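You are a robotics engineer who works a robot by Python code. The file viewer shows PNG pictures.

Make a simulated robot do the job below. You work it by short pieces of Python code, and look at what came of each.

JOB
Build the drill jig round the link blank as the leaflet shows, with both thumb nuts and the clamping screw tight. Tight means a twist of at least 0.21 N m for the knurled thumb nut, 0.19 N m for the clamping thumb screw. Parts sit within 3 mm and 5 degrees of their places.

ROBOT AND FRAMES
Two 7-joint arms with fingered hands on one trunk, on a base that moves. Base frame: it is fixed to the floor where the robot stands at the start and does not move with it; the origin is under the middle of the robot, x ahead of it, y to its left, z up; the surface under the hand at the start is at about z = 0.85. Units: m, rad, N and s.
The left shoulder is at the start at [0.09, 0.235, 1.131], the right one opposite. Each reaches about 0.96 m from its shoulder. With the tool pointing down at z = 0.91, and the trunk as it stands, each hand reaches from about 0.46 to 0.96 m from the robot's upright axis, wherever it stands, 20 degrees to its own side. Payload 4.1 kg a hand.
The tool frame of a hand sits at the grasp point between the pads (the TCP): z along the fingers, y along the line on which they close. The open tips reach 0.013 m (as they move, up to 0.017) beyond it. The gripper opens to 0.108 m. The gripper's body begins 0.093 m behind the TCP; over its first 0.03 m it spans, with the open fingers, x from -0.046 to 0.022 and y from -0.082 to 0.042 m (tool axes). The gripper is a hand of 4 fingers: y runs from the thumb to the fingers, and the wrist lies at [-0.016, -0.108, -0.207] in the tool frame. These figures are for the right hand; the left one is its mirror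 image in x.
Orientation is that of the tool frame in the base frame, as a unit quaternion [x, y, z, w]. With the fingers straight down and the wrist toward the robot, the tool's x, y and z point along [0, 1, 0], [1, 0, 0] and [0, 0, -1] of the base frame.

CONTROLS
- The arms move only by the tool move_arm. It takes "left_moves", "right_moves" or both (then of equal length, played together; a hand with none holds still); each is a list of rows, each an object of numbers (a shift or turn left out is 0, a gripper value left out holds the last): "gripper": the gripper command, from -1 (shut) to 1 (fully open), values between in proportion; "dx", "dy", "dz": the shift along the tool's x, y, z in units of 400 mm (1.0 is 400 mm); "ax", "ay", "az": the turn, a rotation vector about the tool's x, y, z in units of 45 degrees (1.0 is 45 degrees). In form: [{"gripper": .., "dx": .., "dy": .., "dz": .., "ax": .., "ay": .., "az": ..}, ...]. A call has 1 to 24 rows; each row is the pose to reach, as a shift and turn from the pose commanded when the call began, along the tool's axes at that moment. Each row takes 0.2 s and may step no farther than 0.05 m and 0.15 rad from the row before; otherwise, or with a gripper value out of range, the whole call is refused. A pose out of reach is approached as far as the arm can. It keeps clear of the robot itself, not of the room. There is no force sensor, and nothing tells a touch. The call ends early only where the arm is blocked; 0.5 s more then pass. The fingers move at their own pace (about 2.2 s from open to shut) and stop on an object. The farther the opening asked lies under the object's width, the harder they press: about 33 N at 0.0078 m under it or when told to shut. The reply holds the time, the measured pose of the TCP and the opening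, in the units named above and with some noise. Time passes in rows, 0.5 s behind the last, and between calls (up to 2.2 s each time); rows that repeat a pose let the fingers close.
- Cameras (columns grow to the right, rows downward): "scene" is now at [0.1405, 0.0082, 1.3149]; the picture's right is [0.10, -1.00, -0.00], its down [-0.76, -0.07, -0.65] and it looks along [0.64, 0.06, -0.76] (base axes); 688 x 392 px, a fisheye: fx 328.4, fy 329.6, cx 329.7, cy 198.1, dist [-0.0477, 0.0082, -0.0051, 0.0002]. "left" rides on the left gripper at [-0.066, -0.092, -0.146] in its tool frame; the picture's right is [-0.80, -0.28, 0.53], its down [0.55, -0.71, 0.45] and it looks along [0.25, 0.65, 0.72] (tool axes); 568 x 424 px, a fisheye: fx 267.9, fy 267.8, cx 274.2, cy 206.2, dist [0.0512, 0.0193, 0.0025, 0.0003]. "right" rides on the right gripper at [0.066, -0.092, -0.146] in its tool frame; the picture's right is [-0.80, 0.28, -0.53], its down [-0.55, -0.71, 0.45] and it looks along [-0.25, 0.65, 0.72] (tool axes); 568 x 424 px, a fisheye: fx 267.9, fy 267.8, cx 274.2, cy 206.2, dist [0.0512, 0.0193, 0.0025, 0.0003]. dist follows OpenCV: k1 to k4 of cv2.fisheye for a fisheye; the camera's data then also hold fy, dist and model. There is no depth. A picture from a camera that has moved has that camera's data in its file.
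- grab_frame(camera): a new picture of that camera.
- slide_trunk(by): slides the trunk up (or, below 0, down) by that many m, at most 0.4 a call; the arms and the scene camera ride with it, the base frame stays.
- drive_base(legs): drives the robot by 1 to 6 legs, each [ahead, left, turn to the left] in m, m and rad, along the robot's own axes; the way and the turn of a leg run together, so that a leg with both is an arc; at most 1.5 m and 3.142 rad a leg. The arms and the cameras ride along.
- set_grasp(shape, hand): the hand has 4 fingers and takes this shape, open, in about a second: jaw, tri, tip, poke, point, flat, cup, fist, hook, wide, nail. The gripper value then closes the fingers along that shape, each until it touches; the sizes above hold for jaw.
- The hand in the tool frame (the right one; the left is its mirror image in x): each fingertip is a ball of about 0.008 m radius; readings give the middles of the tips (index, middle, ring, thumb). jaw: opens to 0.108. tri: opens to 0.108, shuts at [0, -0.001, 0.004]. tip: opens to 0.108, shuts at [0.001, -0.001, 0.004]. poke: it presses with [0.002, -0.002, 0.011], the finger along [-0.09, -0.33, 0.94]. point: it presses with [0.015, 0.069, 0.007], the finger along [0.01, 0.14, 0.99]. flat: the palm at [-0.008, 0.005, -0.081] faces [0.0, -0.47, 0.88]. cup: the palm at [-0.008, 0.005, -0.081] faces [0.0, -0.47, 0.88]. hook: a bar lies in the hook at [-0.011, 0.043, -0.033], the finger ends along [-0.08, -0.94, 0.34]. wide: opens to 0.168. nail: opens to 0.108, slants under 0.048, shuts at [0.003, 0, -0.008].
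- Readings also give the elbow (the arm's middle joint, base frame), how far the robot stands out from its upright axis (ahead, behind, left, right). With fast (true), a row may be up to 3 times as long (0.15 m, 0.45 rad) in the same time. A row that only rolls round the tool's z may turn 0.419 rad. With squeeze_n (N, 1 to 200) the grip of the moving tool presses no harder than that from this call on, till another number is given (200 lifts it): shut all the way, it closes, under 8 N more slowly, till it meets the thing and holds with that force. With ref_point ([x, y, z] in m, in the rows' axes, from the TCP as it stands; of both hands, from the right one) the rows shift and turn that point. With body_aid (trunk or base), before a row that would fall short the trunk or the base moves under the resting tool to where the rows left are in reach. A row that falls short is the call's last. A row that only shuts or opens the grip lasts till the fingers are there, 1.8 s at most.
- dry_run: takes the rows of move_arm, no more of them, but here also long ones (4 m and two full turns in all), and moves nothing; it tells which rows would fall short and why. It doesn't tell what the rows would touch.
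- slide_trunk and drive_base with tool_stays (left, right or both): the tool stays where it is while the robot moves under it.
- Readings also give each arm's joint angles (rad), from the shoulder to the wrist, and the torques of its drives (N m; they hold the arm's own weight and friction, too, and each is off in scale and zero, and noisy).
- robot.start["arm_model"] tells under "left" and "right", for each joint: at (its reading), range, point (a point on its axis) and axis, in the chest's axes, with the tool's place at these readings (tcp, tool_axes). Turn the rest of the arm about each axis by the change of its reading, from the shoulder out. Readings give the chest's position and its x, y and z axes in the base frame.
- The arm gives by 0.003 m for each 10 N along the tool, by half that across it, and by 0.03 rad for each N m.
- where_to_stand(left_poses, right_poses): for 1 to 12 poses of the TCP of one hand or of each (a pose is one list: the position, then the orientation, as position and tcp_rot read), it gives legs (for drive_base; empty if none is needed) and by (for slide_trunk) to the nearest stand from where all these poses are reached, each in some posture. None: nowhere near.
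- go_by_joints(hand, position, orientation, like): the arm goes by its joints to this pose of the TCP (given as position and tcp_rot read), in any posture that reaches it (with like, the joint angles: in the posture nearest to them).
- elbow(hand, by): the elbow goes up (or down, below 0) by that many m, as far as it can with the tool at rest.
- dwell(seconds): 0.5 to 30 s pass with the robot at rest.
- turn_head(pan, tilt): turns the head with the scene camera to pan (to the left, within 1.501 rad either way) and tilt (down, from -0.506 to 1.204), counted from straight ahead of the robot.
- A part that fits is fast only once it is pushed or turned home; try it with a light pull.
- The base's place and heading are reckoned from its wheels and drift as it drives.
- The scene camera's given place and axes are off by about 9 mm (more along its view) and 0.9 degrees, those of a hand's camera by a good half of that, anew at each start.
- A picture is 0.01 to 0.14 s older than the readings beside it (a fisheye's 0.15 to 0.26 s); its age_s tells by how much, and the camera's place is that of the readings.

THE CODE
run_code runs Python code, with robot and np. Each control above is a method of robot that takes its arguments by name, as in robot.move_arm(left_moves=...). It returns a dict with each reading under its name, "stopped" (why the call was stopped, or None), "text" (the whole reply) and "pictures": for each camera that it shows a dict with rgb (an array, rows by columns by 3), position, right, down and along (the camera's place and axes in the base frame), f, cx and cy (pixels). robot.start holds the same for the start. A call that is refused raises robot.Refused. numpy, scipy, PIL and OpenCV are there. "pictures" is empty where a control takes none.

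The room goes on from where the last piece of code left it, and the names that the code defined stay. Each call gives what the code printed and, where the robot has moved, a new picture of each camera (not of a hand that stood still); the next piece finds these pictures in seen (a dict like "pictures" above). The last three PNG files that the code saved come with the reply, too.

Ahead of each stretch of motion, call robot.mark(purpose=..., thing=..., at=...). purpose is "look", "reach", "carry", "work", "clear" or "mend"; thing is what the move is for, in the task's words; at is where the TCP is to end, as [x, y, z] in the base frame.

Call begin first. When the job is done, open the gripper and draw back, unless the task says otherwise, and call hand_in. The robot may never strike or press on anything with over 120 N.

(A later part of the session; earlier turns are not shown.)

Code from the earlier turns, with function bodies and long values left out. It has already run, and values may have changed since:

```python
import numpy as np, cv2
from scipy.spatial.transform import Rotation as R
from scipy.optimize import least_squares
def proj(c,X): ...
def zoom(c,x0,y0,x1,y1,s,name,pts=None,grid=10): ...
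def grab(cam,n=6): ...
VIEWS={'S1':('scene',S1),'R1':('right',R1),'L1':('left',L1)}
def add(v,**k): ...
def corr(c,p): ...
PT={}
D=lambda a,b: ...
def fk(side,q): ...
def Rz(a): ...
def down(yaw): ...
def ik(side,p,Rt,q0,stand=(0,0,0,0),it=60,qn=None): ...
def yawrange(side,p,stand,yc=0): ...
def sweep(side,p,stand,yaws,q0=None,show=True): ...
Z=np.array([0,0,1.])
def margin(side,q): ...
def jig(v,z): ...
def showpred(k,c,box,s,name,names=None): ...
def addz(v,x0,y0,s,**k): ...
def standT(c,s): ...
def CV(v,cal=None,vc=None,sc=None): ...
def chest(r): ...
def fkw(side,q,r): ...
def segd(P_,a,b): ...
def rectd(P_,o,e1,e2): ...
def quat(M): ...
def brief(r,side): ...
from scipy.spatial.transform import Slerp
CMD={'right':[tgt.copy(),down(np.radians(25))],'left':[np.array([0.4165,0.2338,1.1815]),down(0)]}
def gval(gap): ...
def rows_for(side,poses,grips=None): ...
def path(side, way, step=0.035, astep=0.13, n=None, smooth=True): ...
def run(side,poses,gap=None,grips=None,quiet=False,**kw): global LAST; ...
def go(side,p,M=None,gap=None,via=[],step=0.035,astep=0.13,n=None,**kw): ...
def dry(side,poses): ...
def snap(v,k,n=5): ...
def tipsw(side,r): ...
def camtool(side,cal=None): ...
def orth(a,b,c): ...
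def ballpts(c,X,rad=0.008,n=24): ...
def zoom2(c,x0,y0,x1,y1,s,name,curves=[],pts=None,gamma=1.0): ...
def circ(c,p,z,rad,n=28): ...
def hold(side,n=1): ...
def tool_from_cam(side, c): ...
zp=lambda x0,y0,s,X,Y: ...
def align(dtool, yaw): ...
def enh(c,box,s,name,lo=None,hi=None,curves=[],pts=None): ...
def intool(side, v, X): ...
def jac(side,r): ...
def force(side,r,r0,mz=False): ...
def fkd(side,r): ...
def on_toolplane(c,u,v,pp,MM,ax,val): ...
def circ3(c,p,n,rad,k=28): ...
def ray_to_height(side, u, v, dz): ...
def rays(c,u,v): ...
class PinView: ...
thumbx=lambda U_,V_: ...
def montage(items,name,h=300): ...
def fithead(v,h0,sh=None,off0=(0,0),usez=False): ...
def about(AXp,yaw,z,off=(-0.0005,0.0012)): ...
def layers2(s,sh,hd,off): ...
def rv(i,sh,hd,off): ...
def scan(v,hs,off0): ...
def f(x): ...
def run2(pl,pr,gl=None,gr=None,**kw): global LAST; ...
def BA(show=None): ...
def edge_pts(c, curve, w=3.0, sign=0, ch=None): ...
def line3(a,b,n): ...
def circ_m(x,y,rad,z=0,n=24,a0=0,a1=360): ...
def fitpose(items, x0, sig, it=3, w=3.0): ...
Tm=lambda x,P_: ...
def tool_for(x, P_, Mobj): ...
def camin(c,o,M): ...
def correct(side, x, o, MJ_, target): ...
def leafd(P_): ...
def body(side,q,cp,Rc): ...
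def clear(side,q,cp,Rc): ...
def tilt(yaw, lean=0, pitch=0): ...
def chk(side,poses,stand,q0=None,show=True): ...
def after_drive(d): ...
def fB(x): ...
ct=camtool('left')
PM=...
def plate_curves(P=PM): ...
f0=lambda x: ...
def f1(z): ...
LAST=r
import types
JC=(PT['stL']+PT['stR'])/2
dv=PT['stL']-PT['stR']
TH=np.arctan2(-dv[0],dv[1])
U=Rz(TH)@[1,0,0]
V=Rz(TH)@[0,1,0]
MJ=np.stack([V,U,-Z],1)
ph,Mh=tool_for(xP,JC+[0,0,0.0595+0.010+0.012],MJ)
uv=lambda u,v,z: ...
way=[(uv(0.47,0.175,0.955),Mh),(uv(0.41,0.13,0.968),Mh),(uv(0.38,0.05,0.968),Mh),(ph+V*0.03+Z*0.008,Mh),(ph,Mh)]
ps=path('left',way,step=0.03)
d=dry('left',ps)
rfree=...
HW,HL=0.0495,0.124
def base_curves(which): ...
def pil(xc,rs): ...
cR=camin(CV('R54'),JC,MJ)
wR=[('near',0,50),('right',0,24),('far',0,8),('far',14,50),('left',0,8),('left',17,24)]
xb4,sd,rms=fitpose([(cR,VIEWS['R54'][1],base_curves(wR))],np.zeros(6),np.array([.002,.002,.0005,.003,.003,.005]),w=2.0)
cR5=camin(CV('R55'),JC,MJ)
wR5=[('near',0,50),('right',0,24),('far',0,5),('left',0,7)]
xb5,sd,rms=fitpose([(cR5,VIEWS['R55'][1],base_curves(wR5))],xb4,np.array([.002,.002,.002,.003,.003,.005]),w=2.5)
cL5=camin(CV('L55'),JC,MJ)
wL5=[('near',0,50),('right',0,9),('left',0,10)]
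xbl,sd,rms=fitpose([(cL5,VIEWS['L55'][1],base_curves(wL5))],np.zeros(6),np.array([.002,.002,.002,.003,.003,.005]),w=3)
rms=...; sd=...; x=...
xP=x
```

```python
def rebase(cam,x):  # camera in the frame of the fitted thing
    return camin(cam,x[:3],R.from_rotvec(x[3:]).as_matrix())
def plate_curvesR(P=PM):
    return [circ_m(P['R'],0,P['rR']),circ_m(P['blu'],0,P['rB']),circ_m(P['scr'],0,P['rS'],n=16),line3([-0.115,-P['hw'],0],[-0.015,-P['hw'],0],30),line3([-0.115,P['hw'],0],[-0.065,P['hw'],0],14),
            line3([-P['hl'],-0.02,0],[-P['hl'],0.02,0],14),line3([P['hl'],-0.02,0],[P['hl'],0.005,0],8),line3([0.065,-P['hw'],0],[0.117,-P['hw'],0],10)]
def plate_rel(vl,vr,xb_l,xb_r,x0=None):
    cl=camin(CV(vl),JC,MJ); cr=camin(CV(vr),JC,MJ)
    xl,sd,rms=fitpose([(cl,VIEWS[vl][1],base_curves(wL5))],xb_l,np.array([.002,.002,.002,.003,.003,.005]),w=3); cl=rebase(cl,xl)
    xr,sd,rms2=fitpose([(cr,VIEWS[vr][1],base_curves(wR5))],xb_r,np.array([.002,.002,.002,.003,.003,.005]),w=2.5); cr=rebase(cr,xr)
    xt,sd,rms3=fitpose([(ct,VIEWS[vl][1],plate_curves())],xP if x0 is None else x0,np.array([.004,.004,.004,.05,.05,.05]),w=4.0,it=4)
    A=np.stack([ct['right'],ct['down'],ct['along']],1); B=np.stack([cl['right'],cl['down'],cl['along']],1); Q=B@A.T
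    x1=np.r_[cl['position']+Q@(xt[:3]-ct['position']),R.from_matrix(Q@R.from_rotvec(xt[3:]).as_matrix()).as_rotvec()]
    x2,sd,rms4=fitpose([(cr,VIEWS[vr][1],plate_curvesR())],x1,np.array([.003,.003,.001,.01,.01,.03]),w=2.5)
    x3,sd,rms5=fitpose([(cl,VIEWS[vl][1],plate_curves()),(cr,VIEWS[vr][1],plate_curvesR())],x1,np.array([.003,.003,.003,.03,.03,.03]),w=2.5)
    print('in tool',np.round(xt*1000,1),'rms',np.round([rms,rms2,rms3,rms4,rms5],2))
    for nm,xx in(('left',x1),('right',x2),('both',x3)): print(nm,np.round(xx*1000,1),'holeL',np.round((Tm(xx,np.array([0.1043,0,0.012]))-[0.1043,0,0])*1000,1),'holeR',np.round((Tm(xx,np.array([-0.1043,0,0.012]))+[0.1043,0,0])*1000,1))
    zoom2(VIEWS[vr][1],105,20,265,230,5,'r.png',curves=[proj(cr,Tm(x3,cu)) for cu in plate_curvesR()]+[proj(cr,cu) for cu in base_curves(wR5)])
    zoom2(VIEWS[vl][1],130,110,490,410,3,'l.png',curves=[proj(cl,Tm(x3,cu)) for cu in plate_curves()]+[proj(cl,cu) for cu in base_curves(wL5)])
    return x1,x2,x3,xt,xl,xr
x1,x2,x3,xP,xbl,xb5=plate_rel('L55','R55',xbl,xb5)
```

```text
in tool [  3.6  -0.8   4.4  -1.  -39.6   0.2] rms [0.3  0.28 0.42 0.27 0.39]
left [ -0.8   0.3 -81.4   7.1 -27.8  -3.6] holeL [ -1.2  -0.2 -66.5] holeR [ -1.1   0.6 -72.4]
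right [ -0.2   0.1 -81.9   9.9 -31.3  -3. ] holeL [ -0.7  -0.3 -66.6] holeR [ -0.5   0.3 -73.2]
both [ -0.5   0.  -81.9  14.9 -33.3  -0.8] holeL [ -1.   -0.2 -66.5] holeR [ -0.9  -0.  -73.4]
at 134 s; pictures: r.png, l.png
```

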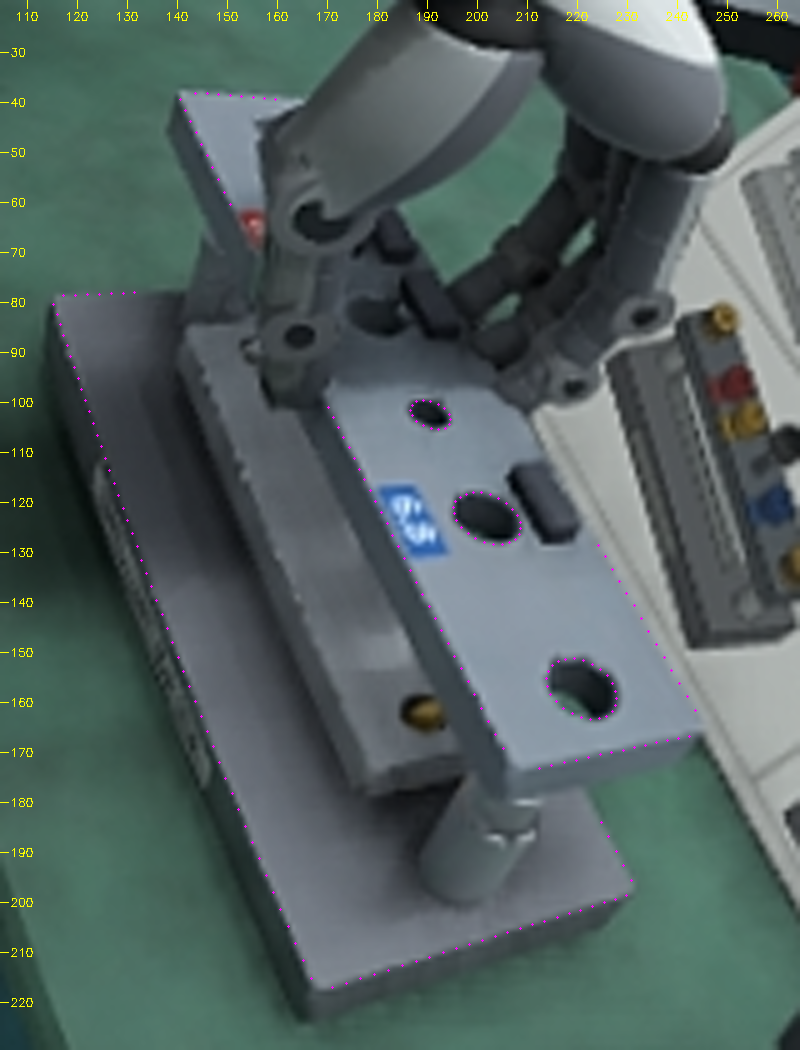

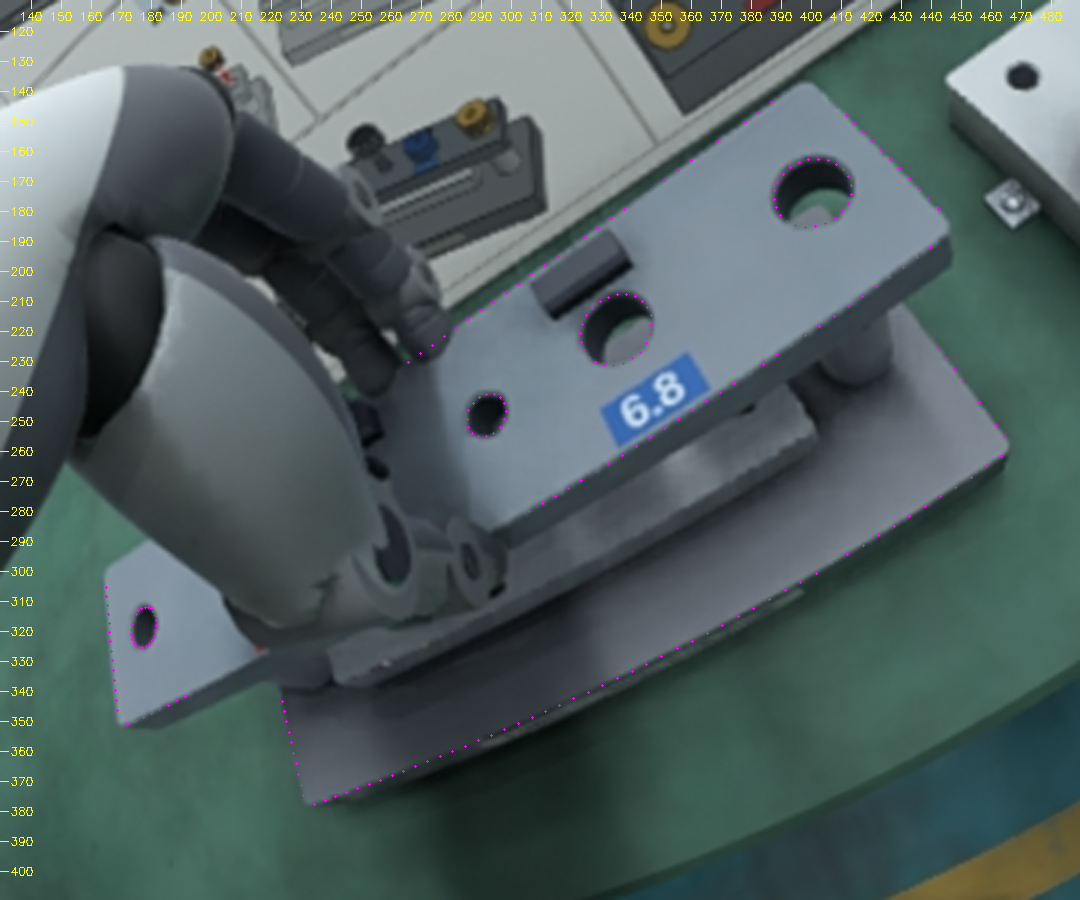

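```python
xm=(x1+x2+x3)/3
pA,MA=correct('left',xm,JC,MJ,np.array([0,0,-0.076,0,0,0])); pB=pA-[0,0,0.016]
r=run('left',[((CMD['left'][0]+pA)/2,Slerp([0,1],R.from_matrix([CMD['left'][1],MA]))(0.6).as_matrix()),(pA,MA),(pA-[0,0,0.005],MA),(pA-[0,0,0.011],MA),(pB,MA),(pB,MA)])
print(force('left',r,rfree))
c=snap('L56','left',6); rr=snap('R56','right',6)
x1,x2,x3,xP,xbl,xb5=plate_rel('L56','R56',xbl,xb5)
```

```text
t 135.8 stop None cmd [0.3945 0.0035 0.9358] read-cmd mm [-1.1 -0.   3. ] mrad [1.2 4.7 3.1] gap 0.0345 tq [22.37, 7.48, 9.28, 2.59, -2.01, -0.27, -0.1]
[-0.1  0.6 -0.6]
in tool [  3.3  -0.8   4.6  17.6 -89.4  13.8] rms [0.26 0.35 0.42 0.28 0.39]
left [  0.2  -0.7 -60.6  14.6 -43.5   8.1] holeL [ -0.4  -0.  -44.1] holeR [ -0.2  -1.7 -53.2]
right [  1.2  -0.3 -60.4  15.  -45.    8.2] holeL [  0.5   0.3 -43.7] holeR [  0.8  -1.3 -53.1]
both [  0.4  -0.9 -61.   21.1 -48.4  10.9] holeL [ -0.3  -0.1 -44. ] holeR [ -0.   -2.2 -54.1]
at 136 s; pictures: scene, left, r.png, l.png
```

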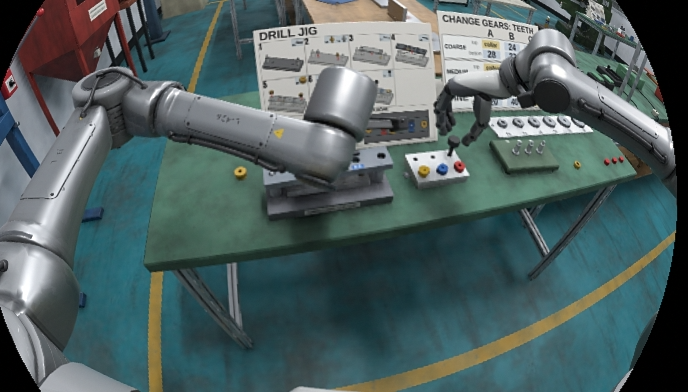

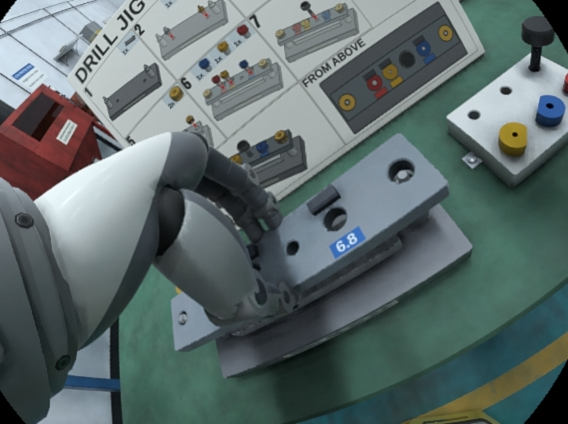

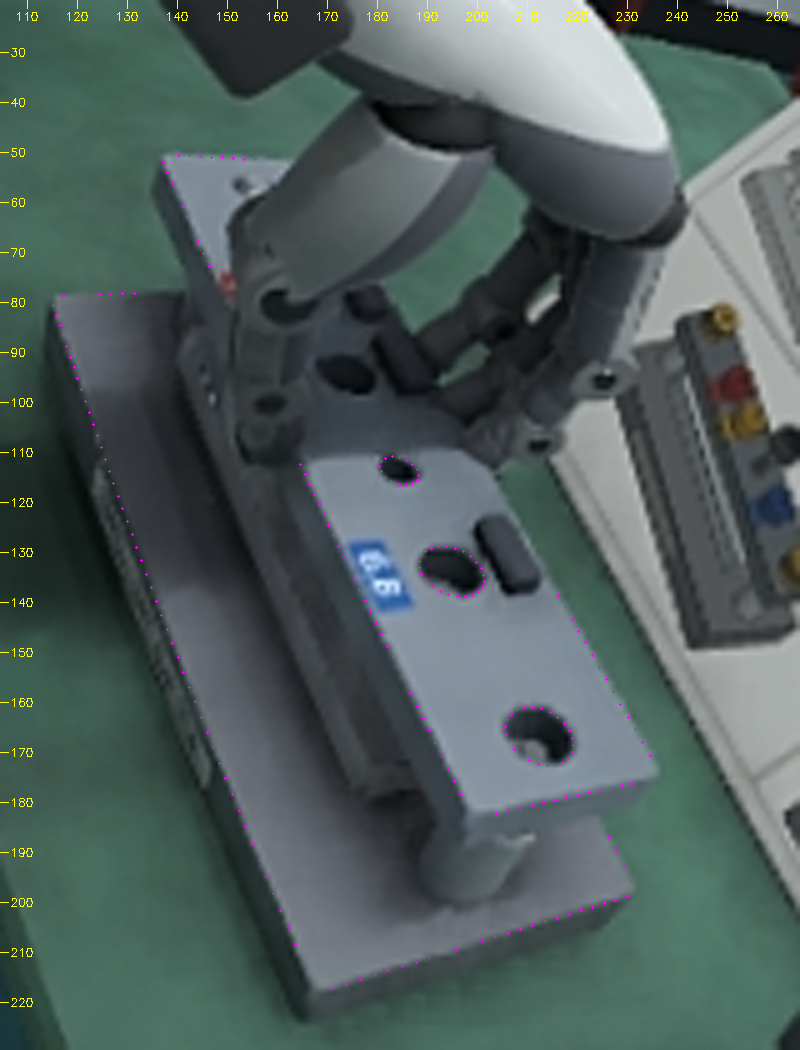

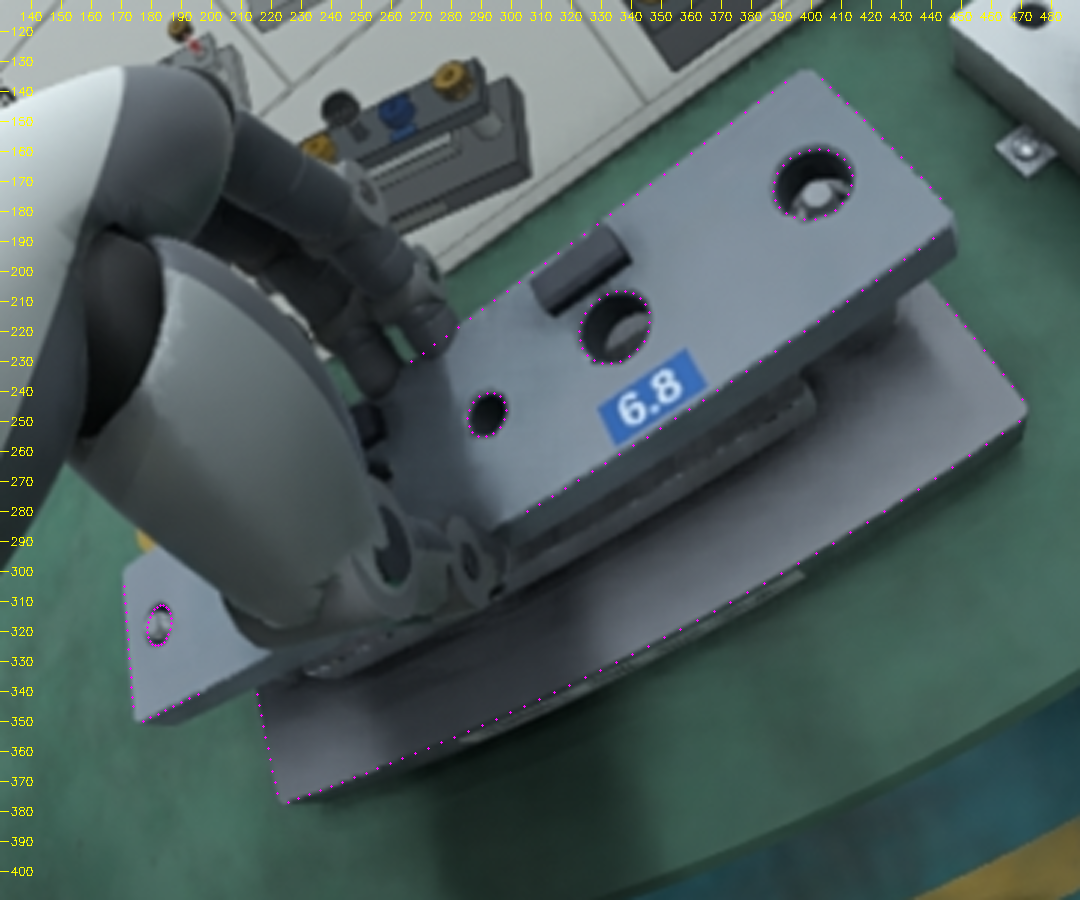

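```python
xm=(x1+x2+x3)/3
pA,MA=correct('left',xm,JC,MJ,np.array([0.0003,0,-0.0585,0,-0.012,0])); pB,MB=correct('left',xm,JC,MJ,np.array([0.0003,0,-0.054,0,0,0]))
r=run('left',[(pA,MA),((pA+pB)/2,MB),(pB,MB),(pB,MB)])
print(force('left',r,rfree),r['left_fingertips'])
c=snap('L57','left',6); rr=snap('R57','right',6)
x1,x2,x3,xP,xbl,xb5=plate_rel('L57','R57',xbl,xb5)
```

```text
t 137.1 stop None cmd [0.3952 0.0033 0.929 ] read-cmd mm [-0.6 -0.3  1.8] mrad [-1.4  5.4  2.7] gap 0.0345 tq [22.57, 6.77, 8.8, 2.05, -1.82, -0.56, -0.04]
[-0.7 -0.4  0.3] [[-0.0099, 0.0253, 0.0042], [0.0083, 0.0269, 0.0038], [0.027, 0.0253, 0.0001], [0.0016, -0.0298, 0.0023]]
in tool [  3.3  -0.7   4.7  19.2 -92.7  11.1] rms [0.39 0.31 0.47 0.27 0.42]
left [ -0.3   0.2 -54.    1.2  -2.4   0.3] holeL [ -0.3   0.2 -41.7] holeR [ -0.3   0.2 -42.2]
right [  0.3   0.1 -54.2  -0.3 -10.9   3.7] holeL [  0.2   0.5 -41.1] holeR [  0.2  -0.3 -43.4]
both [ -0.1  -0.2 -54.5   6.9  -8.5   3.6] holeL [ -0.2   0.1 -41.6] holeR [ -0.2  -0.6 -43.4]
at 137 s; pictures: scene, left, r.png, l.png
```

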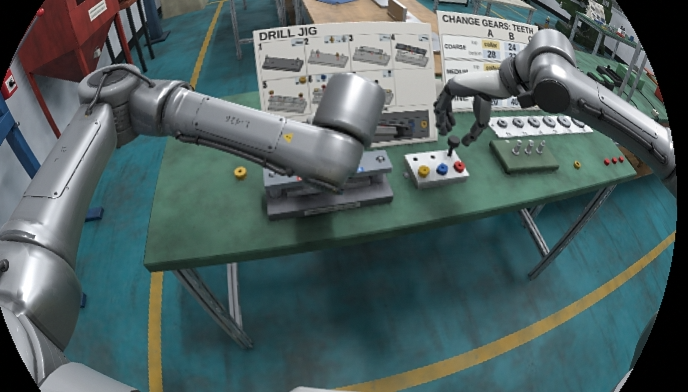

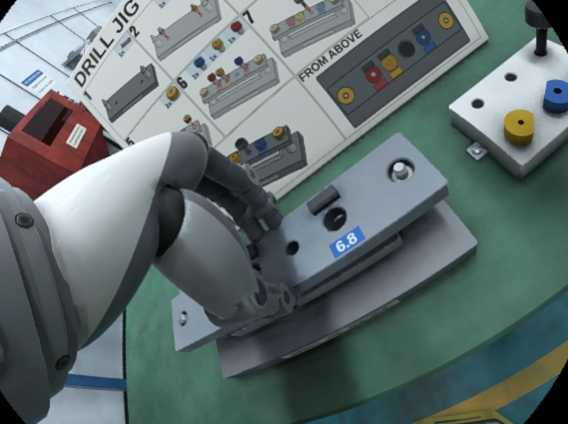

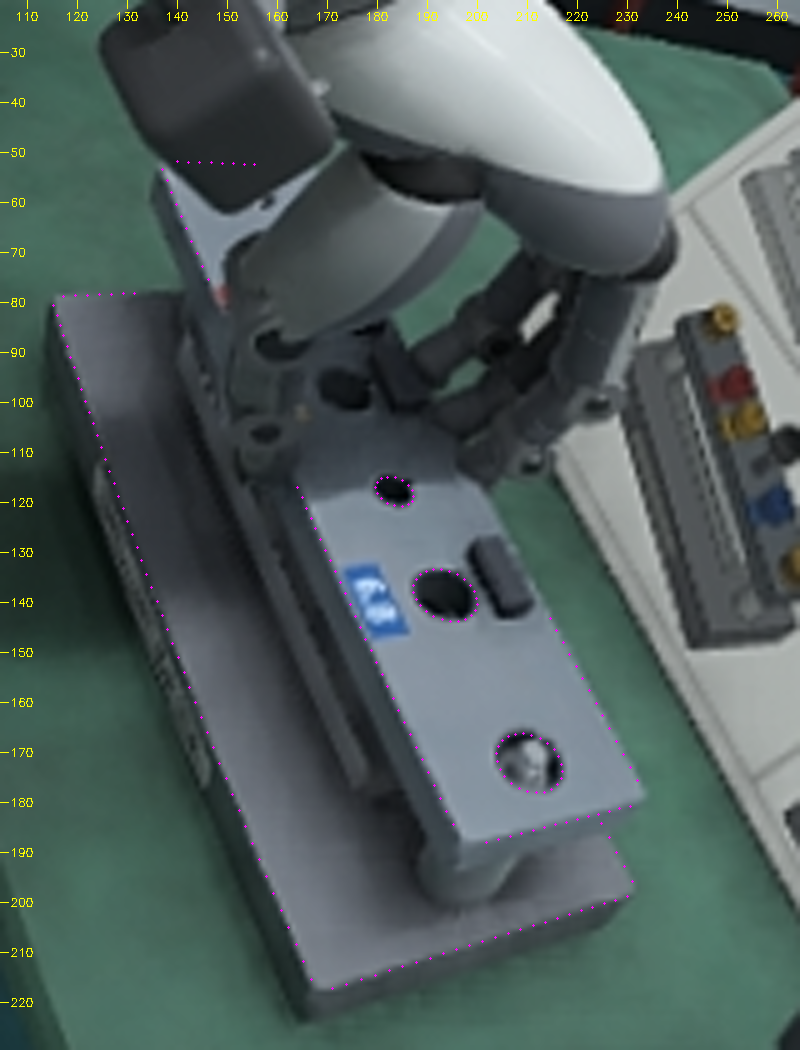

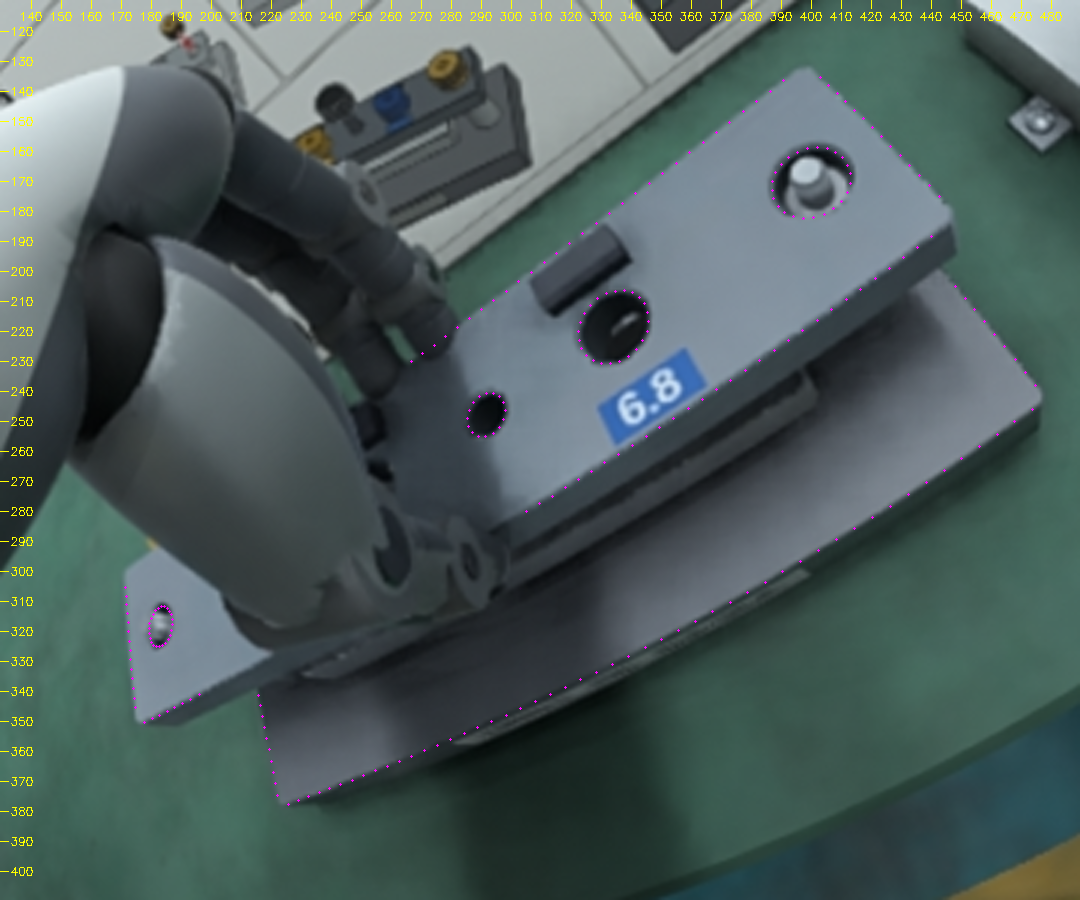

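```python
p,M=CMD['left']
robot.mark(purpose='work',thing='bush plate',at=(p-[0,0,0.012]).tolist())
r=run('left',[(p-[0,0,h],M) for h in(0.004,0.008,0.011,0.013,0.013)])
print(force('left',r,rfree),r['left_fingertips'])
c=snap('L58','left',6); rr=snap('R58','right',6)
x1,x2,x3,xP,xbl,xb5=plate_rel('L58','R58',xbl,xb5)
```

```text
t 138.6 stop None cmd [0.3952 0.0033 0.916 ] read-cmd mm [-0.1 -0.9 10.6] mrad [ 4.3 -3.7  2.3] gap 0.0357 tq [15.89, 4.91, 3.98, 1.8, 0.31, 0.78, -0.03]
[-1.6  1.6 15.8] [[-0.0099, 0.0253, 0.0042], [0.0089, 0.0268, 0.0043], [0.0264, 0.0253, -0.0007], [0.0023, -0.0305, 0.0015]]
in tool [  3.5  -1.2   4.1  31.2 -91.    9.2] rms [0.29 0.35 0.49 0.41 0.49]
left [ -0.1   0.  -49.3   4.3   3.1  -3.6] holeL [ -0.   -0.4 -37.6] holeR [ -0.    0.3 -36.9]
right [  0.5  -0.4 -50.    0.6   2.9  -2.3] holeL [  0.5  -0.6 -38.3] holeR [  0.5  -0.2 -37.7]
both [  0.2  -0.2 -49.7   7.5  -1.6  -0.3] holeL [  0.1  -0.3 -37.5] holeR [  0.1  -0.3 -37.8]
at 139 s; pictures: scene, left, r.png, l.png
```

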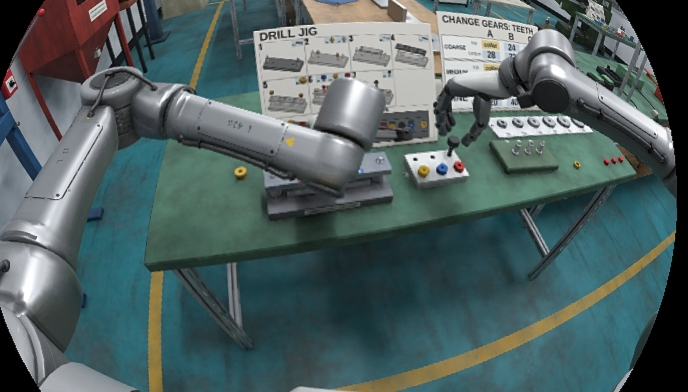

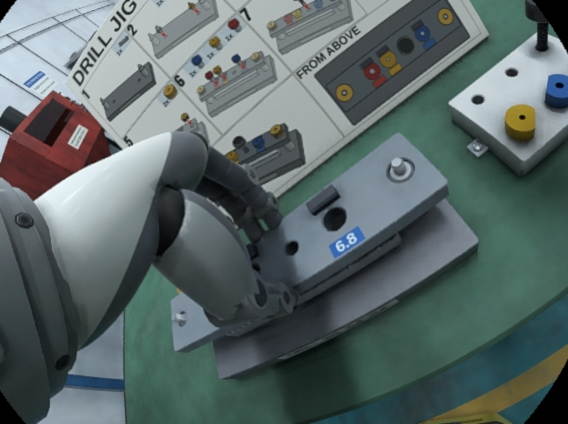

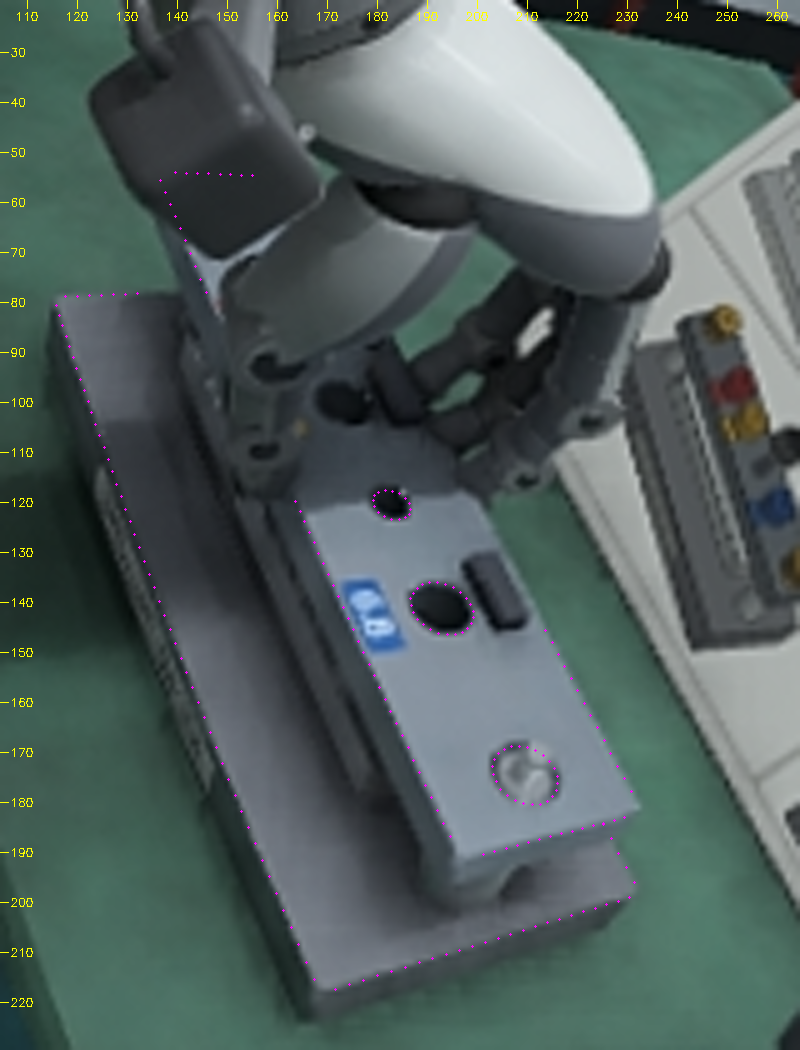

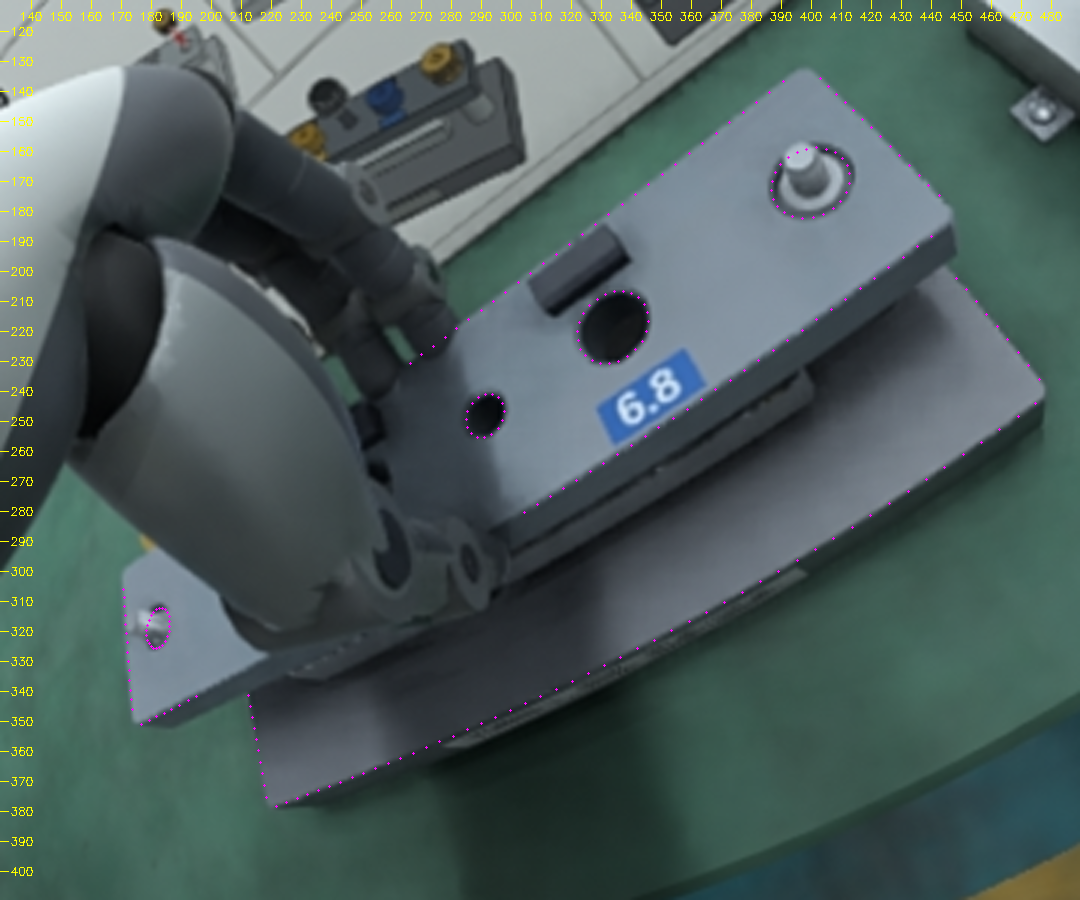

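```python
def rebased(v,w):
    cj=camin(CV(v),JC,MJ); xx,sd,rms=fitpose([(cj,VIEWS[v][1],base_curves(w))],np.zeros(6),np.array([.002,.002,.002,.003,.003,.005]),w=3); print(v,np.round(xx*1000,1),round(rms,2)); return rebase(cj,xx)
c45=rebased('L45',[('near',0,50),('right',0,14),('left',0,10),('far',6,14)])
zoom2(VIEWS['L45'][1],370,120,450,220,10,'a.png',curves=[proj(c45,cu) for cu in pil(-0.1045,0.008)])
c58=rebase(camin(CV('L58'),JC,MJ),xbl)
zoom2(VIEWS['L58'][1],370,130,470,240,9,'b.png',curves=[proj(c58,cu) for cu in pil(-0.1045,0.008)[:2]]+[proj(c58,Tm(x3,line3([-0.12,-PM['hw'],0.012],[-0.05,-PM['hw'],0.012],15)))])
r58=rebase(camin(CV('R58'),JC,MJ),xb5)
zoom2(VIEWS['R58'][1],165,150,245,225,12,'c.png',curves=[proj(r58,cu) for cu in pil(-0.1045,0.008)[:4]]+[proj(r58,Tm(x3,line3([-0.12,-PM['hw'],0.012],[-0.05,-PM['hw'],0.012],15))),proj(r58,Tm(x3,line3([-PM['hl'],-0.025,0.012],[-PM['hl'],0.025,0.012],15)))],gamma=0.8)
```

```text
L45 [-0.   0.1 -0.6  0.9  2.1  1.8] 0.25
at 139 s; pictures: a.png, b.png, c.png
```

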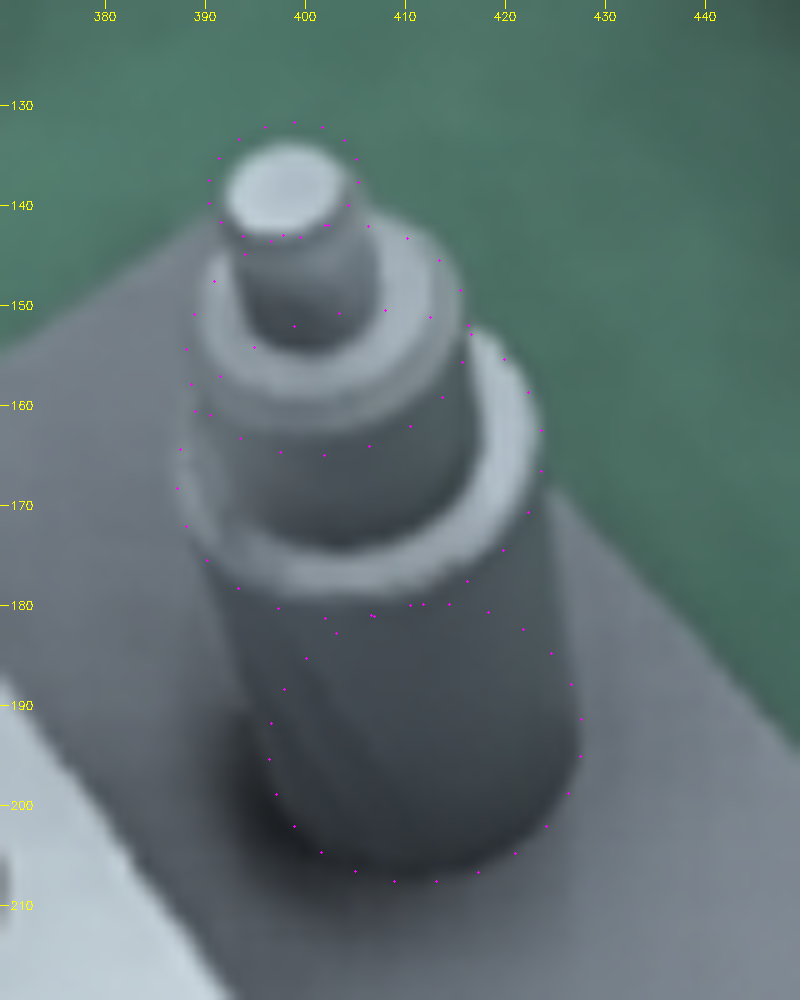

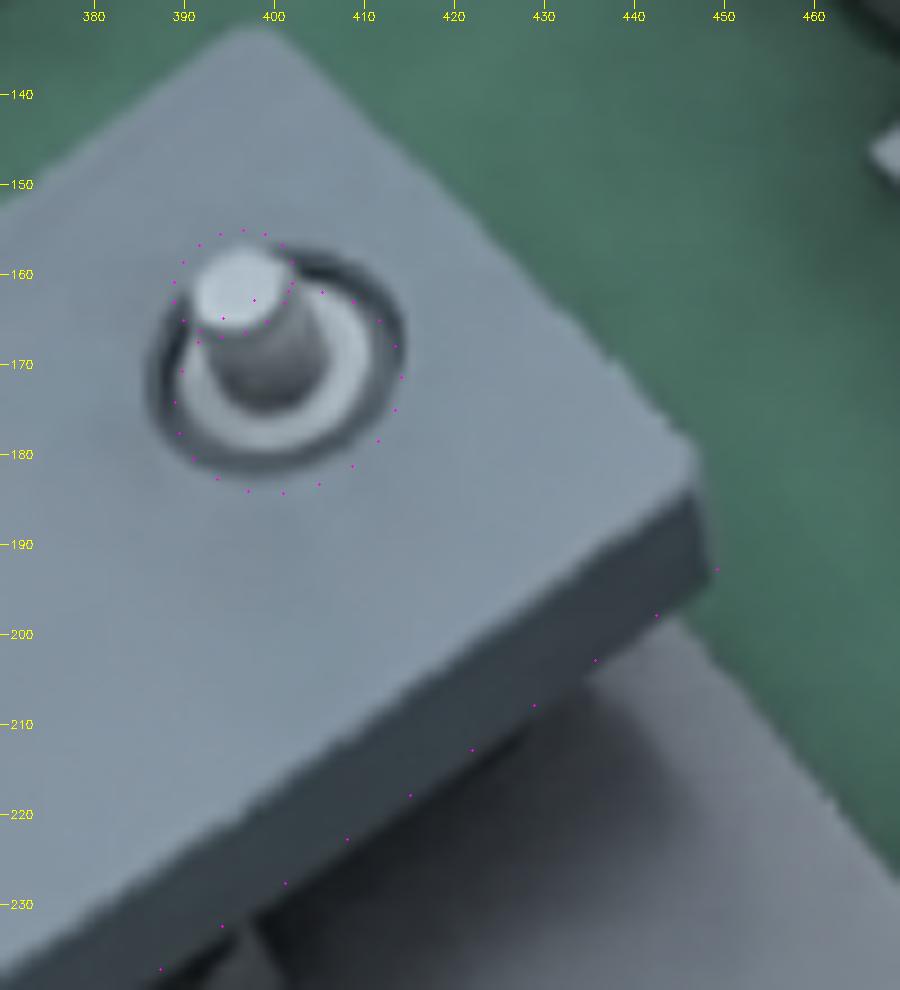

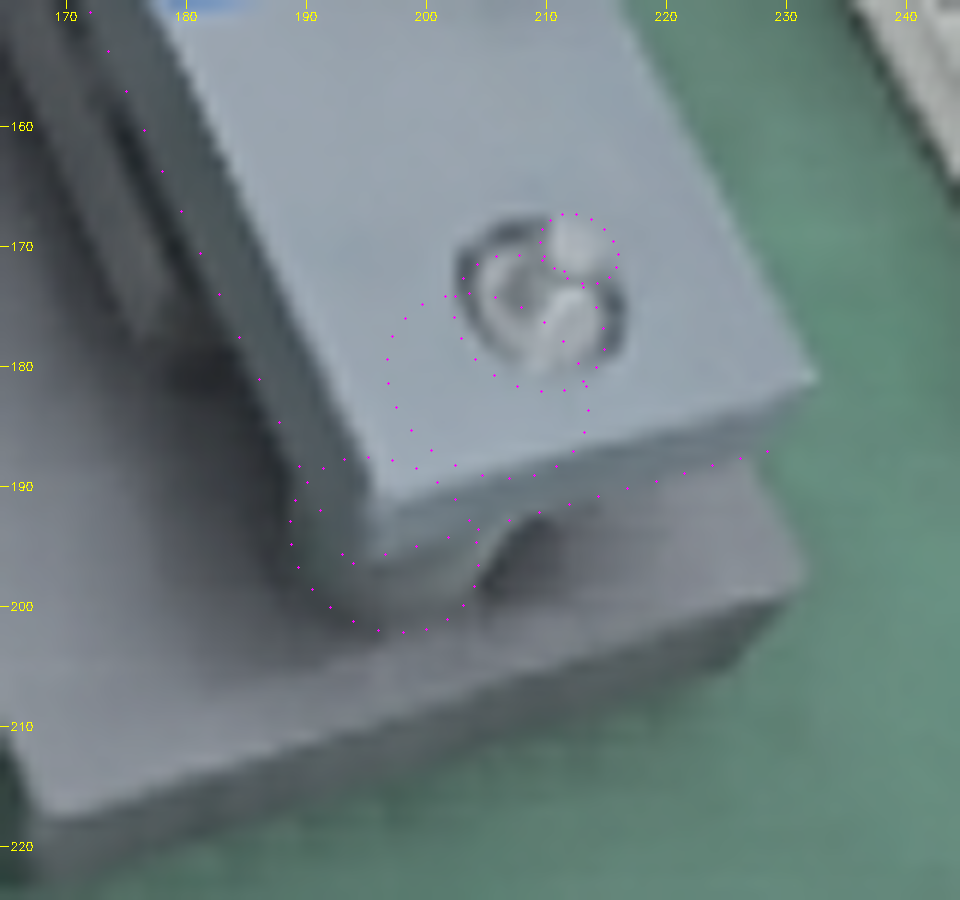

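```python
def fitcirc(cam,pic,x0,y0,rad,z,a0=0,a1=360,free='rz',w=2.0,n=30,sign=0):
    P=dict(x=x0,y=y0,r=rad,z=z)
    for it in range(3):
        q,nn,m,ok=edge_pts(pic,proj(cam,circ_m(P['x'],P['y'],P['r'],P['z'],n,a0,a1)),w if it==0 else 1.2,sign); ok&=m>1.5
        def f(v):
            Q=dict(P); Q.update(zip(free,v)); return ((proj(cam,circ_m(Q['x'],Q['y'],Q['r'],Q['z'],n,a0,a1))-q)*nn).sum(1)[ok]/0.3
        s=least_squares(f,[P[k] for k in free],loss='soft_l1',x_scale=0.001); P.update(zip(free,s.x))
    return {k:round(float(v*1000),2) for k,v in P.items()},round(float(np.sqrt(np.mean(s.fun**2))*0.3),2)
p45=VIEWS['L45'][1]; p58=VIEWS['L58'][1]
print('foot',fitcirc(c45,p45,-0.1045,0,0.0108,0,180,360,'xy'))
print('stud top',fitcirc(c45,p45,-0.1045,0,0.0032,-0.0592,0,360,'rz'))
print('spigot top',fitcirc(c45,p45,-0.1045,0,0.0065,-0.0483,170,370,'rz',w=1.2))
print('shoulder',fitcirc(c45,p45,-0.1045,0,0.0108,-0.0365,130,360,'rz',w=1.5))
print('now: stud top',fitcirc(c58,p58,-0.1045,0,0.0032,-0.0592,0,360,'rz'))
print('now: spigot top',fitcirc(c58,p58,-0.1045,0,0.0065,-0.0483,150,370,'rz',w=1.2))
print('now: hole',fitcirc(c58,p58,-0.1045,0,0.0083,-0.0493,130,400,'rz',w=1.2))
```

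```text
foot ({'x': -104.5, 'y': -0.1, 'r': 10.8, 'z': 0.0}, 0.4)
stud top ({'x': -104.5, 'y': 0.0, 'r': 3.02, 'z': -58.91}, 0.16)
spigot top ({'x': -104.5, 'y': 0.0, 'r': 6.62, 'z': -49.72}, 0.27)
shoulder ({'x': -104.5, 'y': 0.0, 'r': 10.77, 'z': -35.72}, 0.34)
now: stud top ({'x': -104.5, 'y': 0.0, 'r': 2.93, 'z': -58.53}, 0.27)
now: spigot top ({'x': -104.5, 'y': 0.0, 'r': 6.65, 'z': -49.47}, 0.2)
now: hole ({'x': -104.5, 'y': 0.0, 'r': 8.97, 'z': -49.64}, 0.27)
at 139 s; pictures: none, as the robot has not moved
```

```python
for side in('left','right'):
    x,Rm,pts,axs=fk(side,np.array(LAST[side+'_joint angles'])); print(side,'axis7 in tool',Rm.T@axs[6],'point',Rm.T@(pts[6]-x),'wrist',Rm.T@(pts[5]-x))
st4=(-0.197,-0.0375,0.006,0.052)
def yawscan(side,P,q0,y0,lean=0,pitch=0,stand=st4):
    out=[]
    for sgn in(1,-1):
        q=np.array(q0); q,e,_=ik(side,P,tilt(y0,lean,pitch),q,stand,it=80); y=y0
        while abs(y-y0)<330:
            q2,e,pts=ik(side,P,tilt(y+sgn*5,lean,pitch),q,stand,it=25)
            if e>0.001 or np.abs(q2-q).max()>0.35: break
            q=q2;y+=sgn*5
        out.append((y,np.round(q,2)))
    return out
for nm in('stL','stR'):
    for pitch in(0,15,27):
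        print(nm,pitch,yawscan('left',PT[nm]+[0,0,0.008],LAST['left_joint angles'],0,0,pitch))
for pitch in (0,15,27): print('right stR',pitch,yawscan('right',PT['stR']+[0,0,0.008],LAST['right_joint angles'],52,0,pitch))
zoom2(VIEWS['L50'][1],440,90,500,150,12,'a.png'); zoom2(VIEWS['L46'][1],445,225,495,275,14,'b.png'); zoom2(VIEWS['R47'][1],85,35,120,70,18,'c.png')
```

```text
left axis7 in tool [-0.     -0.6018 -0.7986] point [ 0.0162 -0.0751 -0.163 ] wrist [ 0.0162 -0.1082 -0.2069]
right axis7 in tool [0.0001 0.6019 0.7986] point [-0.0162 -0.0751 -0.163 ] wrist [-0.0163 -0.1082 -0.2069]
stL 0 [(70, array([ 1.83,  0.74, -1.87,  2.15,  1.49, -1.62,  2.93])), (-250, array([ 1.76,  0.67, -1.74,  1.87,  1.89, -1.76, -2.93]))]
stL 15 [(80, array([ 1.75,  0.88, -1.75,  2.13,  1.59, -1.5 ,  2.94])), (-250, array([ 1.67,  0.85, -1.62,  2.02,  1.77, -1.61, -2.92]))]
stL 27 [(85, array([ 1.65,  0.99, -1.64,  2.14,  1.61, -1.39,  2.92])), (-250, array([ 1.58,  0.98, -1.54,  2.13,  1.68, -1.47, -2.93]))]
stR 0 [(100, array([ 2.  ,  0.04, -2.01,  1.15,  2.18, -1.64,  2.94])), (-185, array([ 1.62,  0.11, -1.31,  0.75,  2.11, -1.95, -2.2 ]))]
stR 15 [(95, array([ 2.02,  0.24, -1.97,  1.43,  2.12, -1.34,  2.95])), (-245, array([ 1.71,  0.3 , -1.52,  1.37,  1.85, -1.72, -2.91]))]
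stR 27 [(90, array([ 1.92,  0.42, -1.83,  1.6 ,  1.94, -1.23,  2.95])), (-250, array([ 1.65,  0.44, -1.47,  1.6 ,  1.73, -1.55, -2.91]))]
right stR 0 [(237, array([ 1.72,  0.4 , -1.66,  1.36,  1.99, -1.88, -2.9 ])), (-93, array([ 2.02,  0.35, -2.07,  1.59,  2.01, -1.48,  2.95]))]
right stR 15 [(247, array([ 1.68,  0.59, -1.57,  1.66,  1.81, -1.67, -2.95])), (-88, array([ 1.88,  0.59, -1.86,  1.76,  1.81, -1.41,  2.94]))]
right stR 27 [(247, array([ 1.6 ,  0.72, -1.5 ,  1.82,  1.72, -1.52, -2.92])), (-88, array([ 1.76,  0.73, -1.72,  1.83,  1.74, -1.33,  2.92]))]
at 139 s; pictures: a.png, b.png, c.png
```

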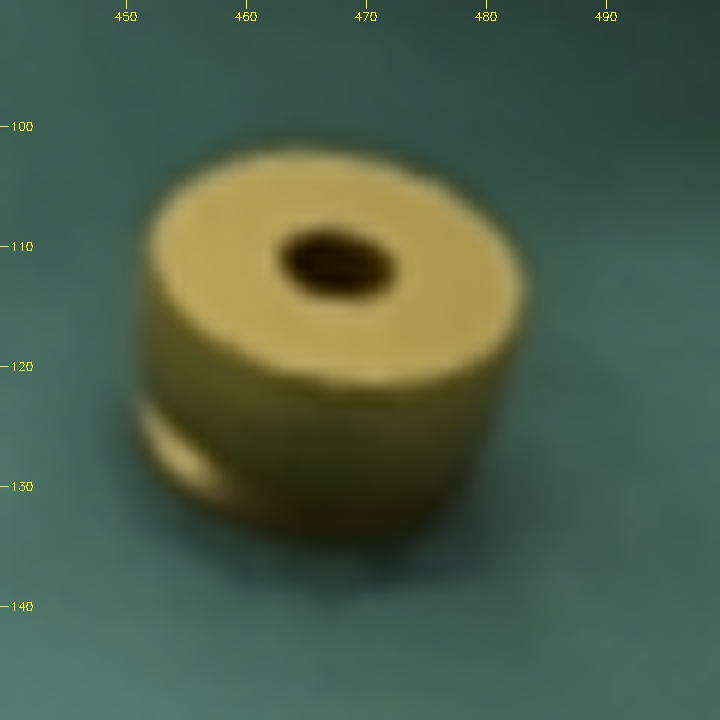

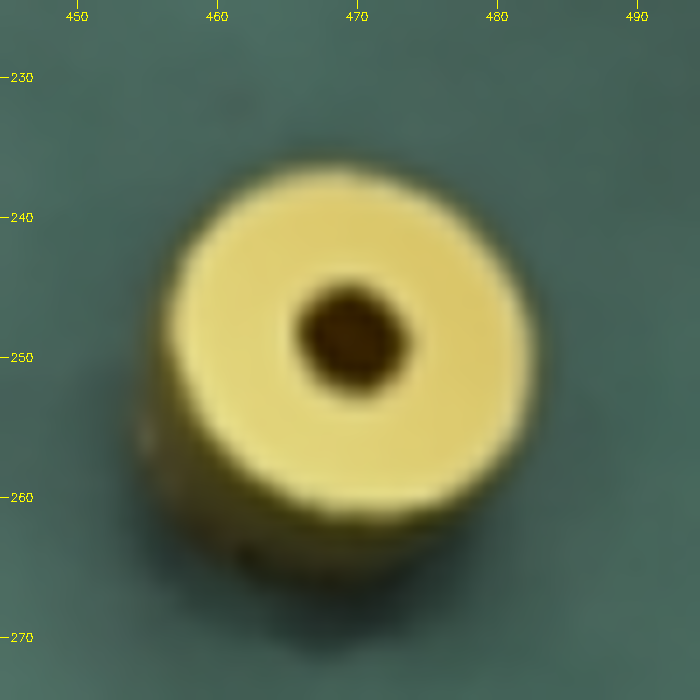

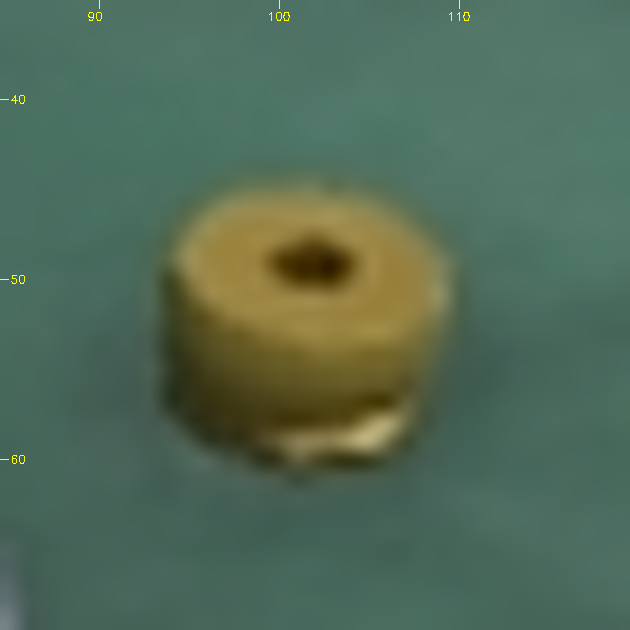

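```python
p,M=CMD['left']
robot.mark(purpose='clear',thing='bush plate',at=(p+[0,0,0.055]).tolist())
r=run('left',[(p+[0,0,0.006],M),(p+[0,0,0.008],M),(p+[0,0,0.008],M),(p+[0,0,0.008],M),(p+[0,0,0.009],M)],gap=0.066,squeeze_n=30)
print(r['left_fingertips'])
if r['left_finger_gap']>0.058:
    Mn=down(np.radians(20))
    r=run('left',path('left',[(p+[0,0,0.035],M),(p+V*0.05+[0,0,0.06],Mn)],step=0.03))
    r=robot.set_grasp(shape='tri',hand='left'); LAST=r
    pn=PT['nutN']+[0,0,0.026]
    robot.mark(purpose='reach',thing='knurled thumb nut',at=PT['nutN'].tolist())
    ps=path('left',[(np.r_[pn[:2]-V[:2]*0.015,0.965],Mn),(pn+[0,0,0.03],Mn),(pn,Mn)],step=0.03)
    r=run('left',ps+ps[-1:],gap=0.042); rfree=r; print(r['left_fingertips'])
    c=snap('L59','left',6); s=snap('S59','scene',5); rr=snap('R59','right',6)
    zoom2(c,220,200,340,320,8,'l.png',curves=[circ(CV('L59'),PT['nutN'],PT['nutN'][2],0.014)]); zoom2(rr,105,20,265,230,5,'r.png')
```

```text
t 140.0 stop None cmd [0.3952 0.0033 0.925 ] read-cmd mm [-0.9  0.3  1.7] mrad [-0.9  2.8 -0.2] gap 0.0643 tq [21.22, 6.73, 7.06, 2.32, -0.99, -0.29, -0.14]
[[-0.0094, 0.04, 0.0041], [0.01, 0.0404, 0.0038], [0.0275, 0.0398, 0.0], [0.0034, -0.0419, 0.0018]]
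t 141.4 stop None cmd [0.3805 0.0511 0.976 ] read-cmd mm [-1.1 -0.5  2. ] mrad [ 2.8  0.5 -5.3] gap 0.0645 tq [20.2, 6.35, 7.19, 1.64, -1.0, -0.33, -0.1]
t 145.3 stop None cmd [0.4253 0.2043 0.8884] read-cmd mm [1.2 0.8 1.1] mrad [ 1.1  1.6 -5.3] gap 0.0419 tq [18.79, 8.46, 7.37, 2.48, -0.91, -0.12, -0.07]
[[-0.0092, 0.0271, 0.0042], [0.0102, 0.028, 0.0043], [0.0264, -0.0067, -0.0605], [0.0016, -0.0298, 0.0035]]
at 145 s; pictures: scene, left, l.png, r.png
```

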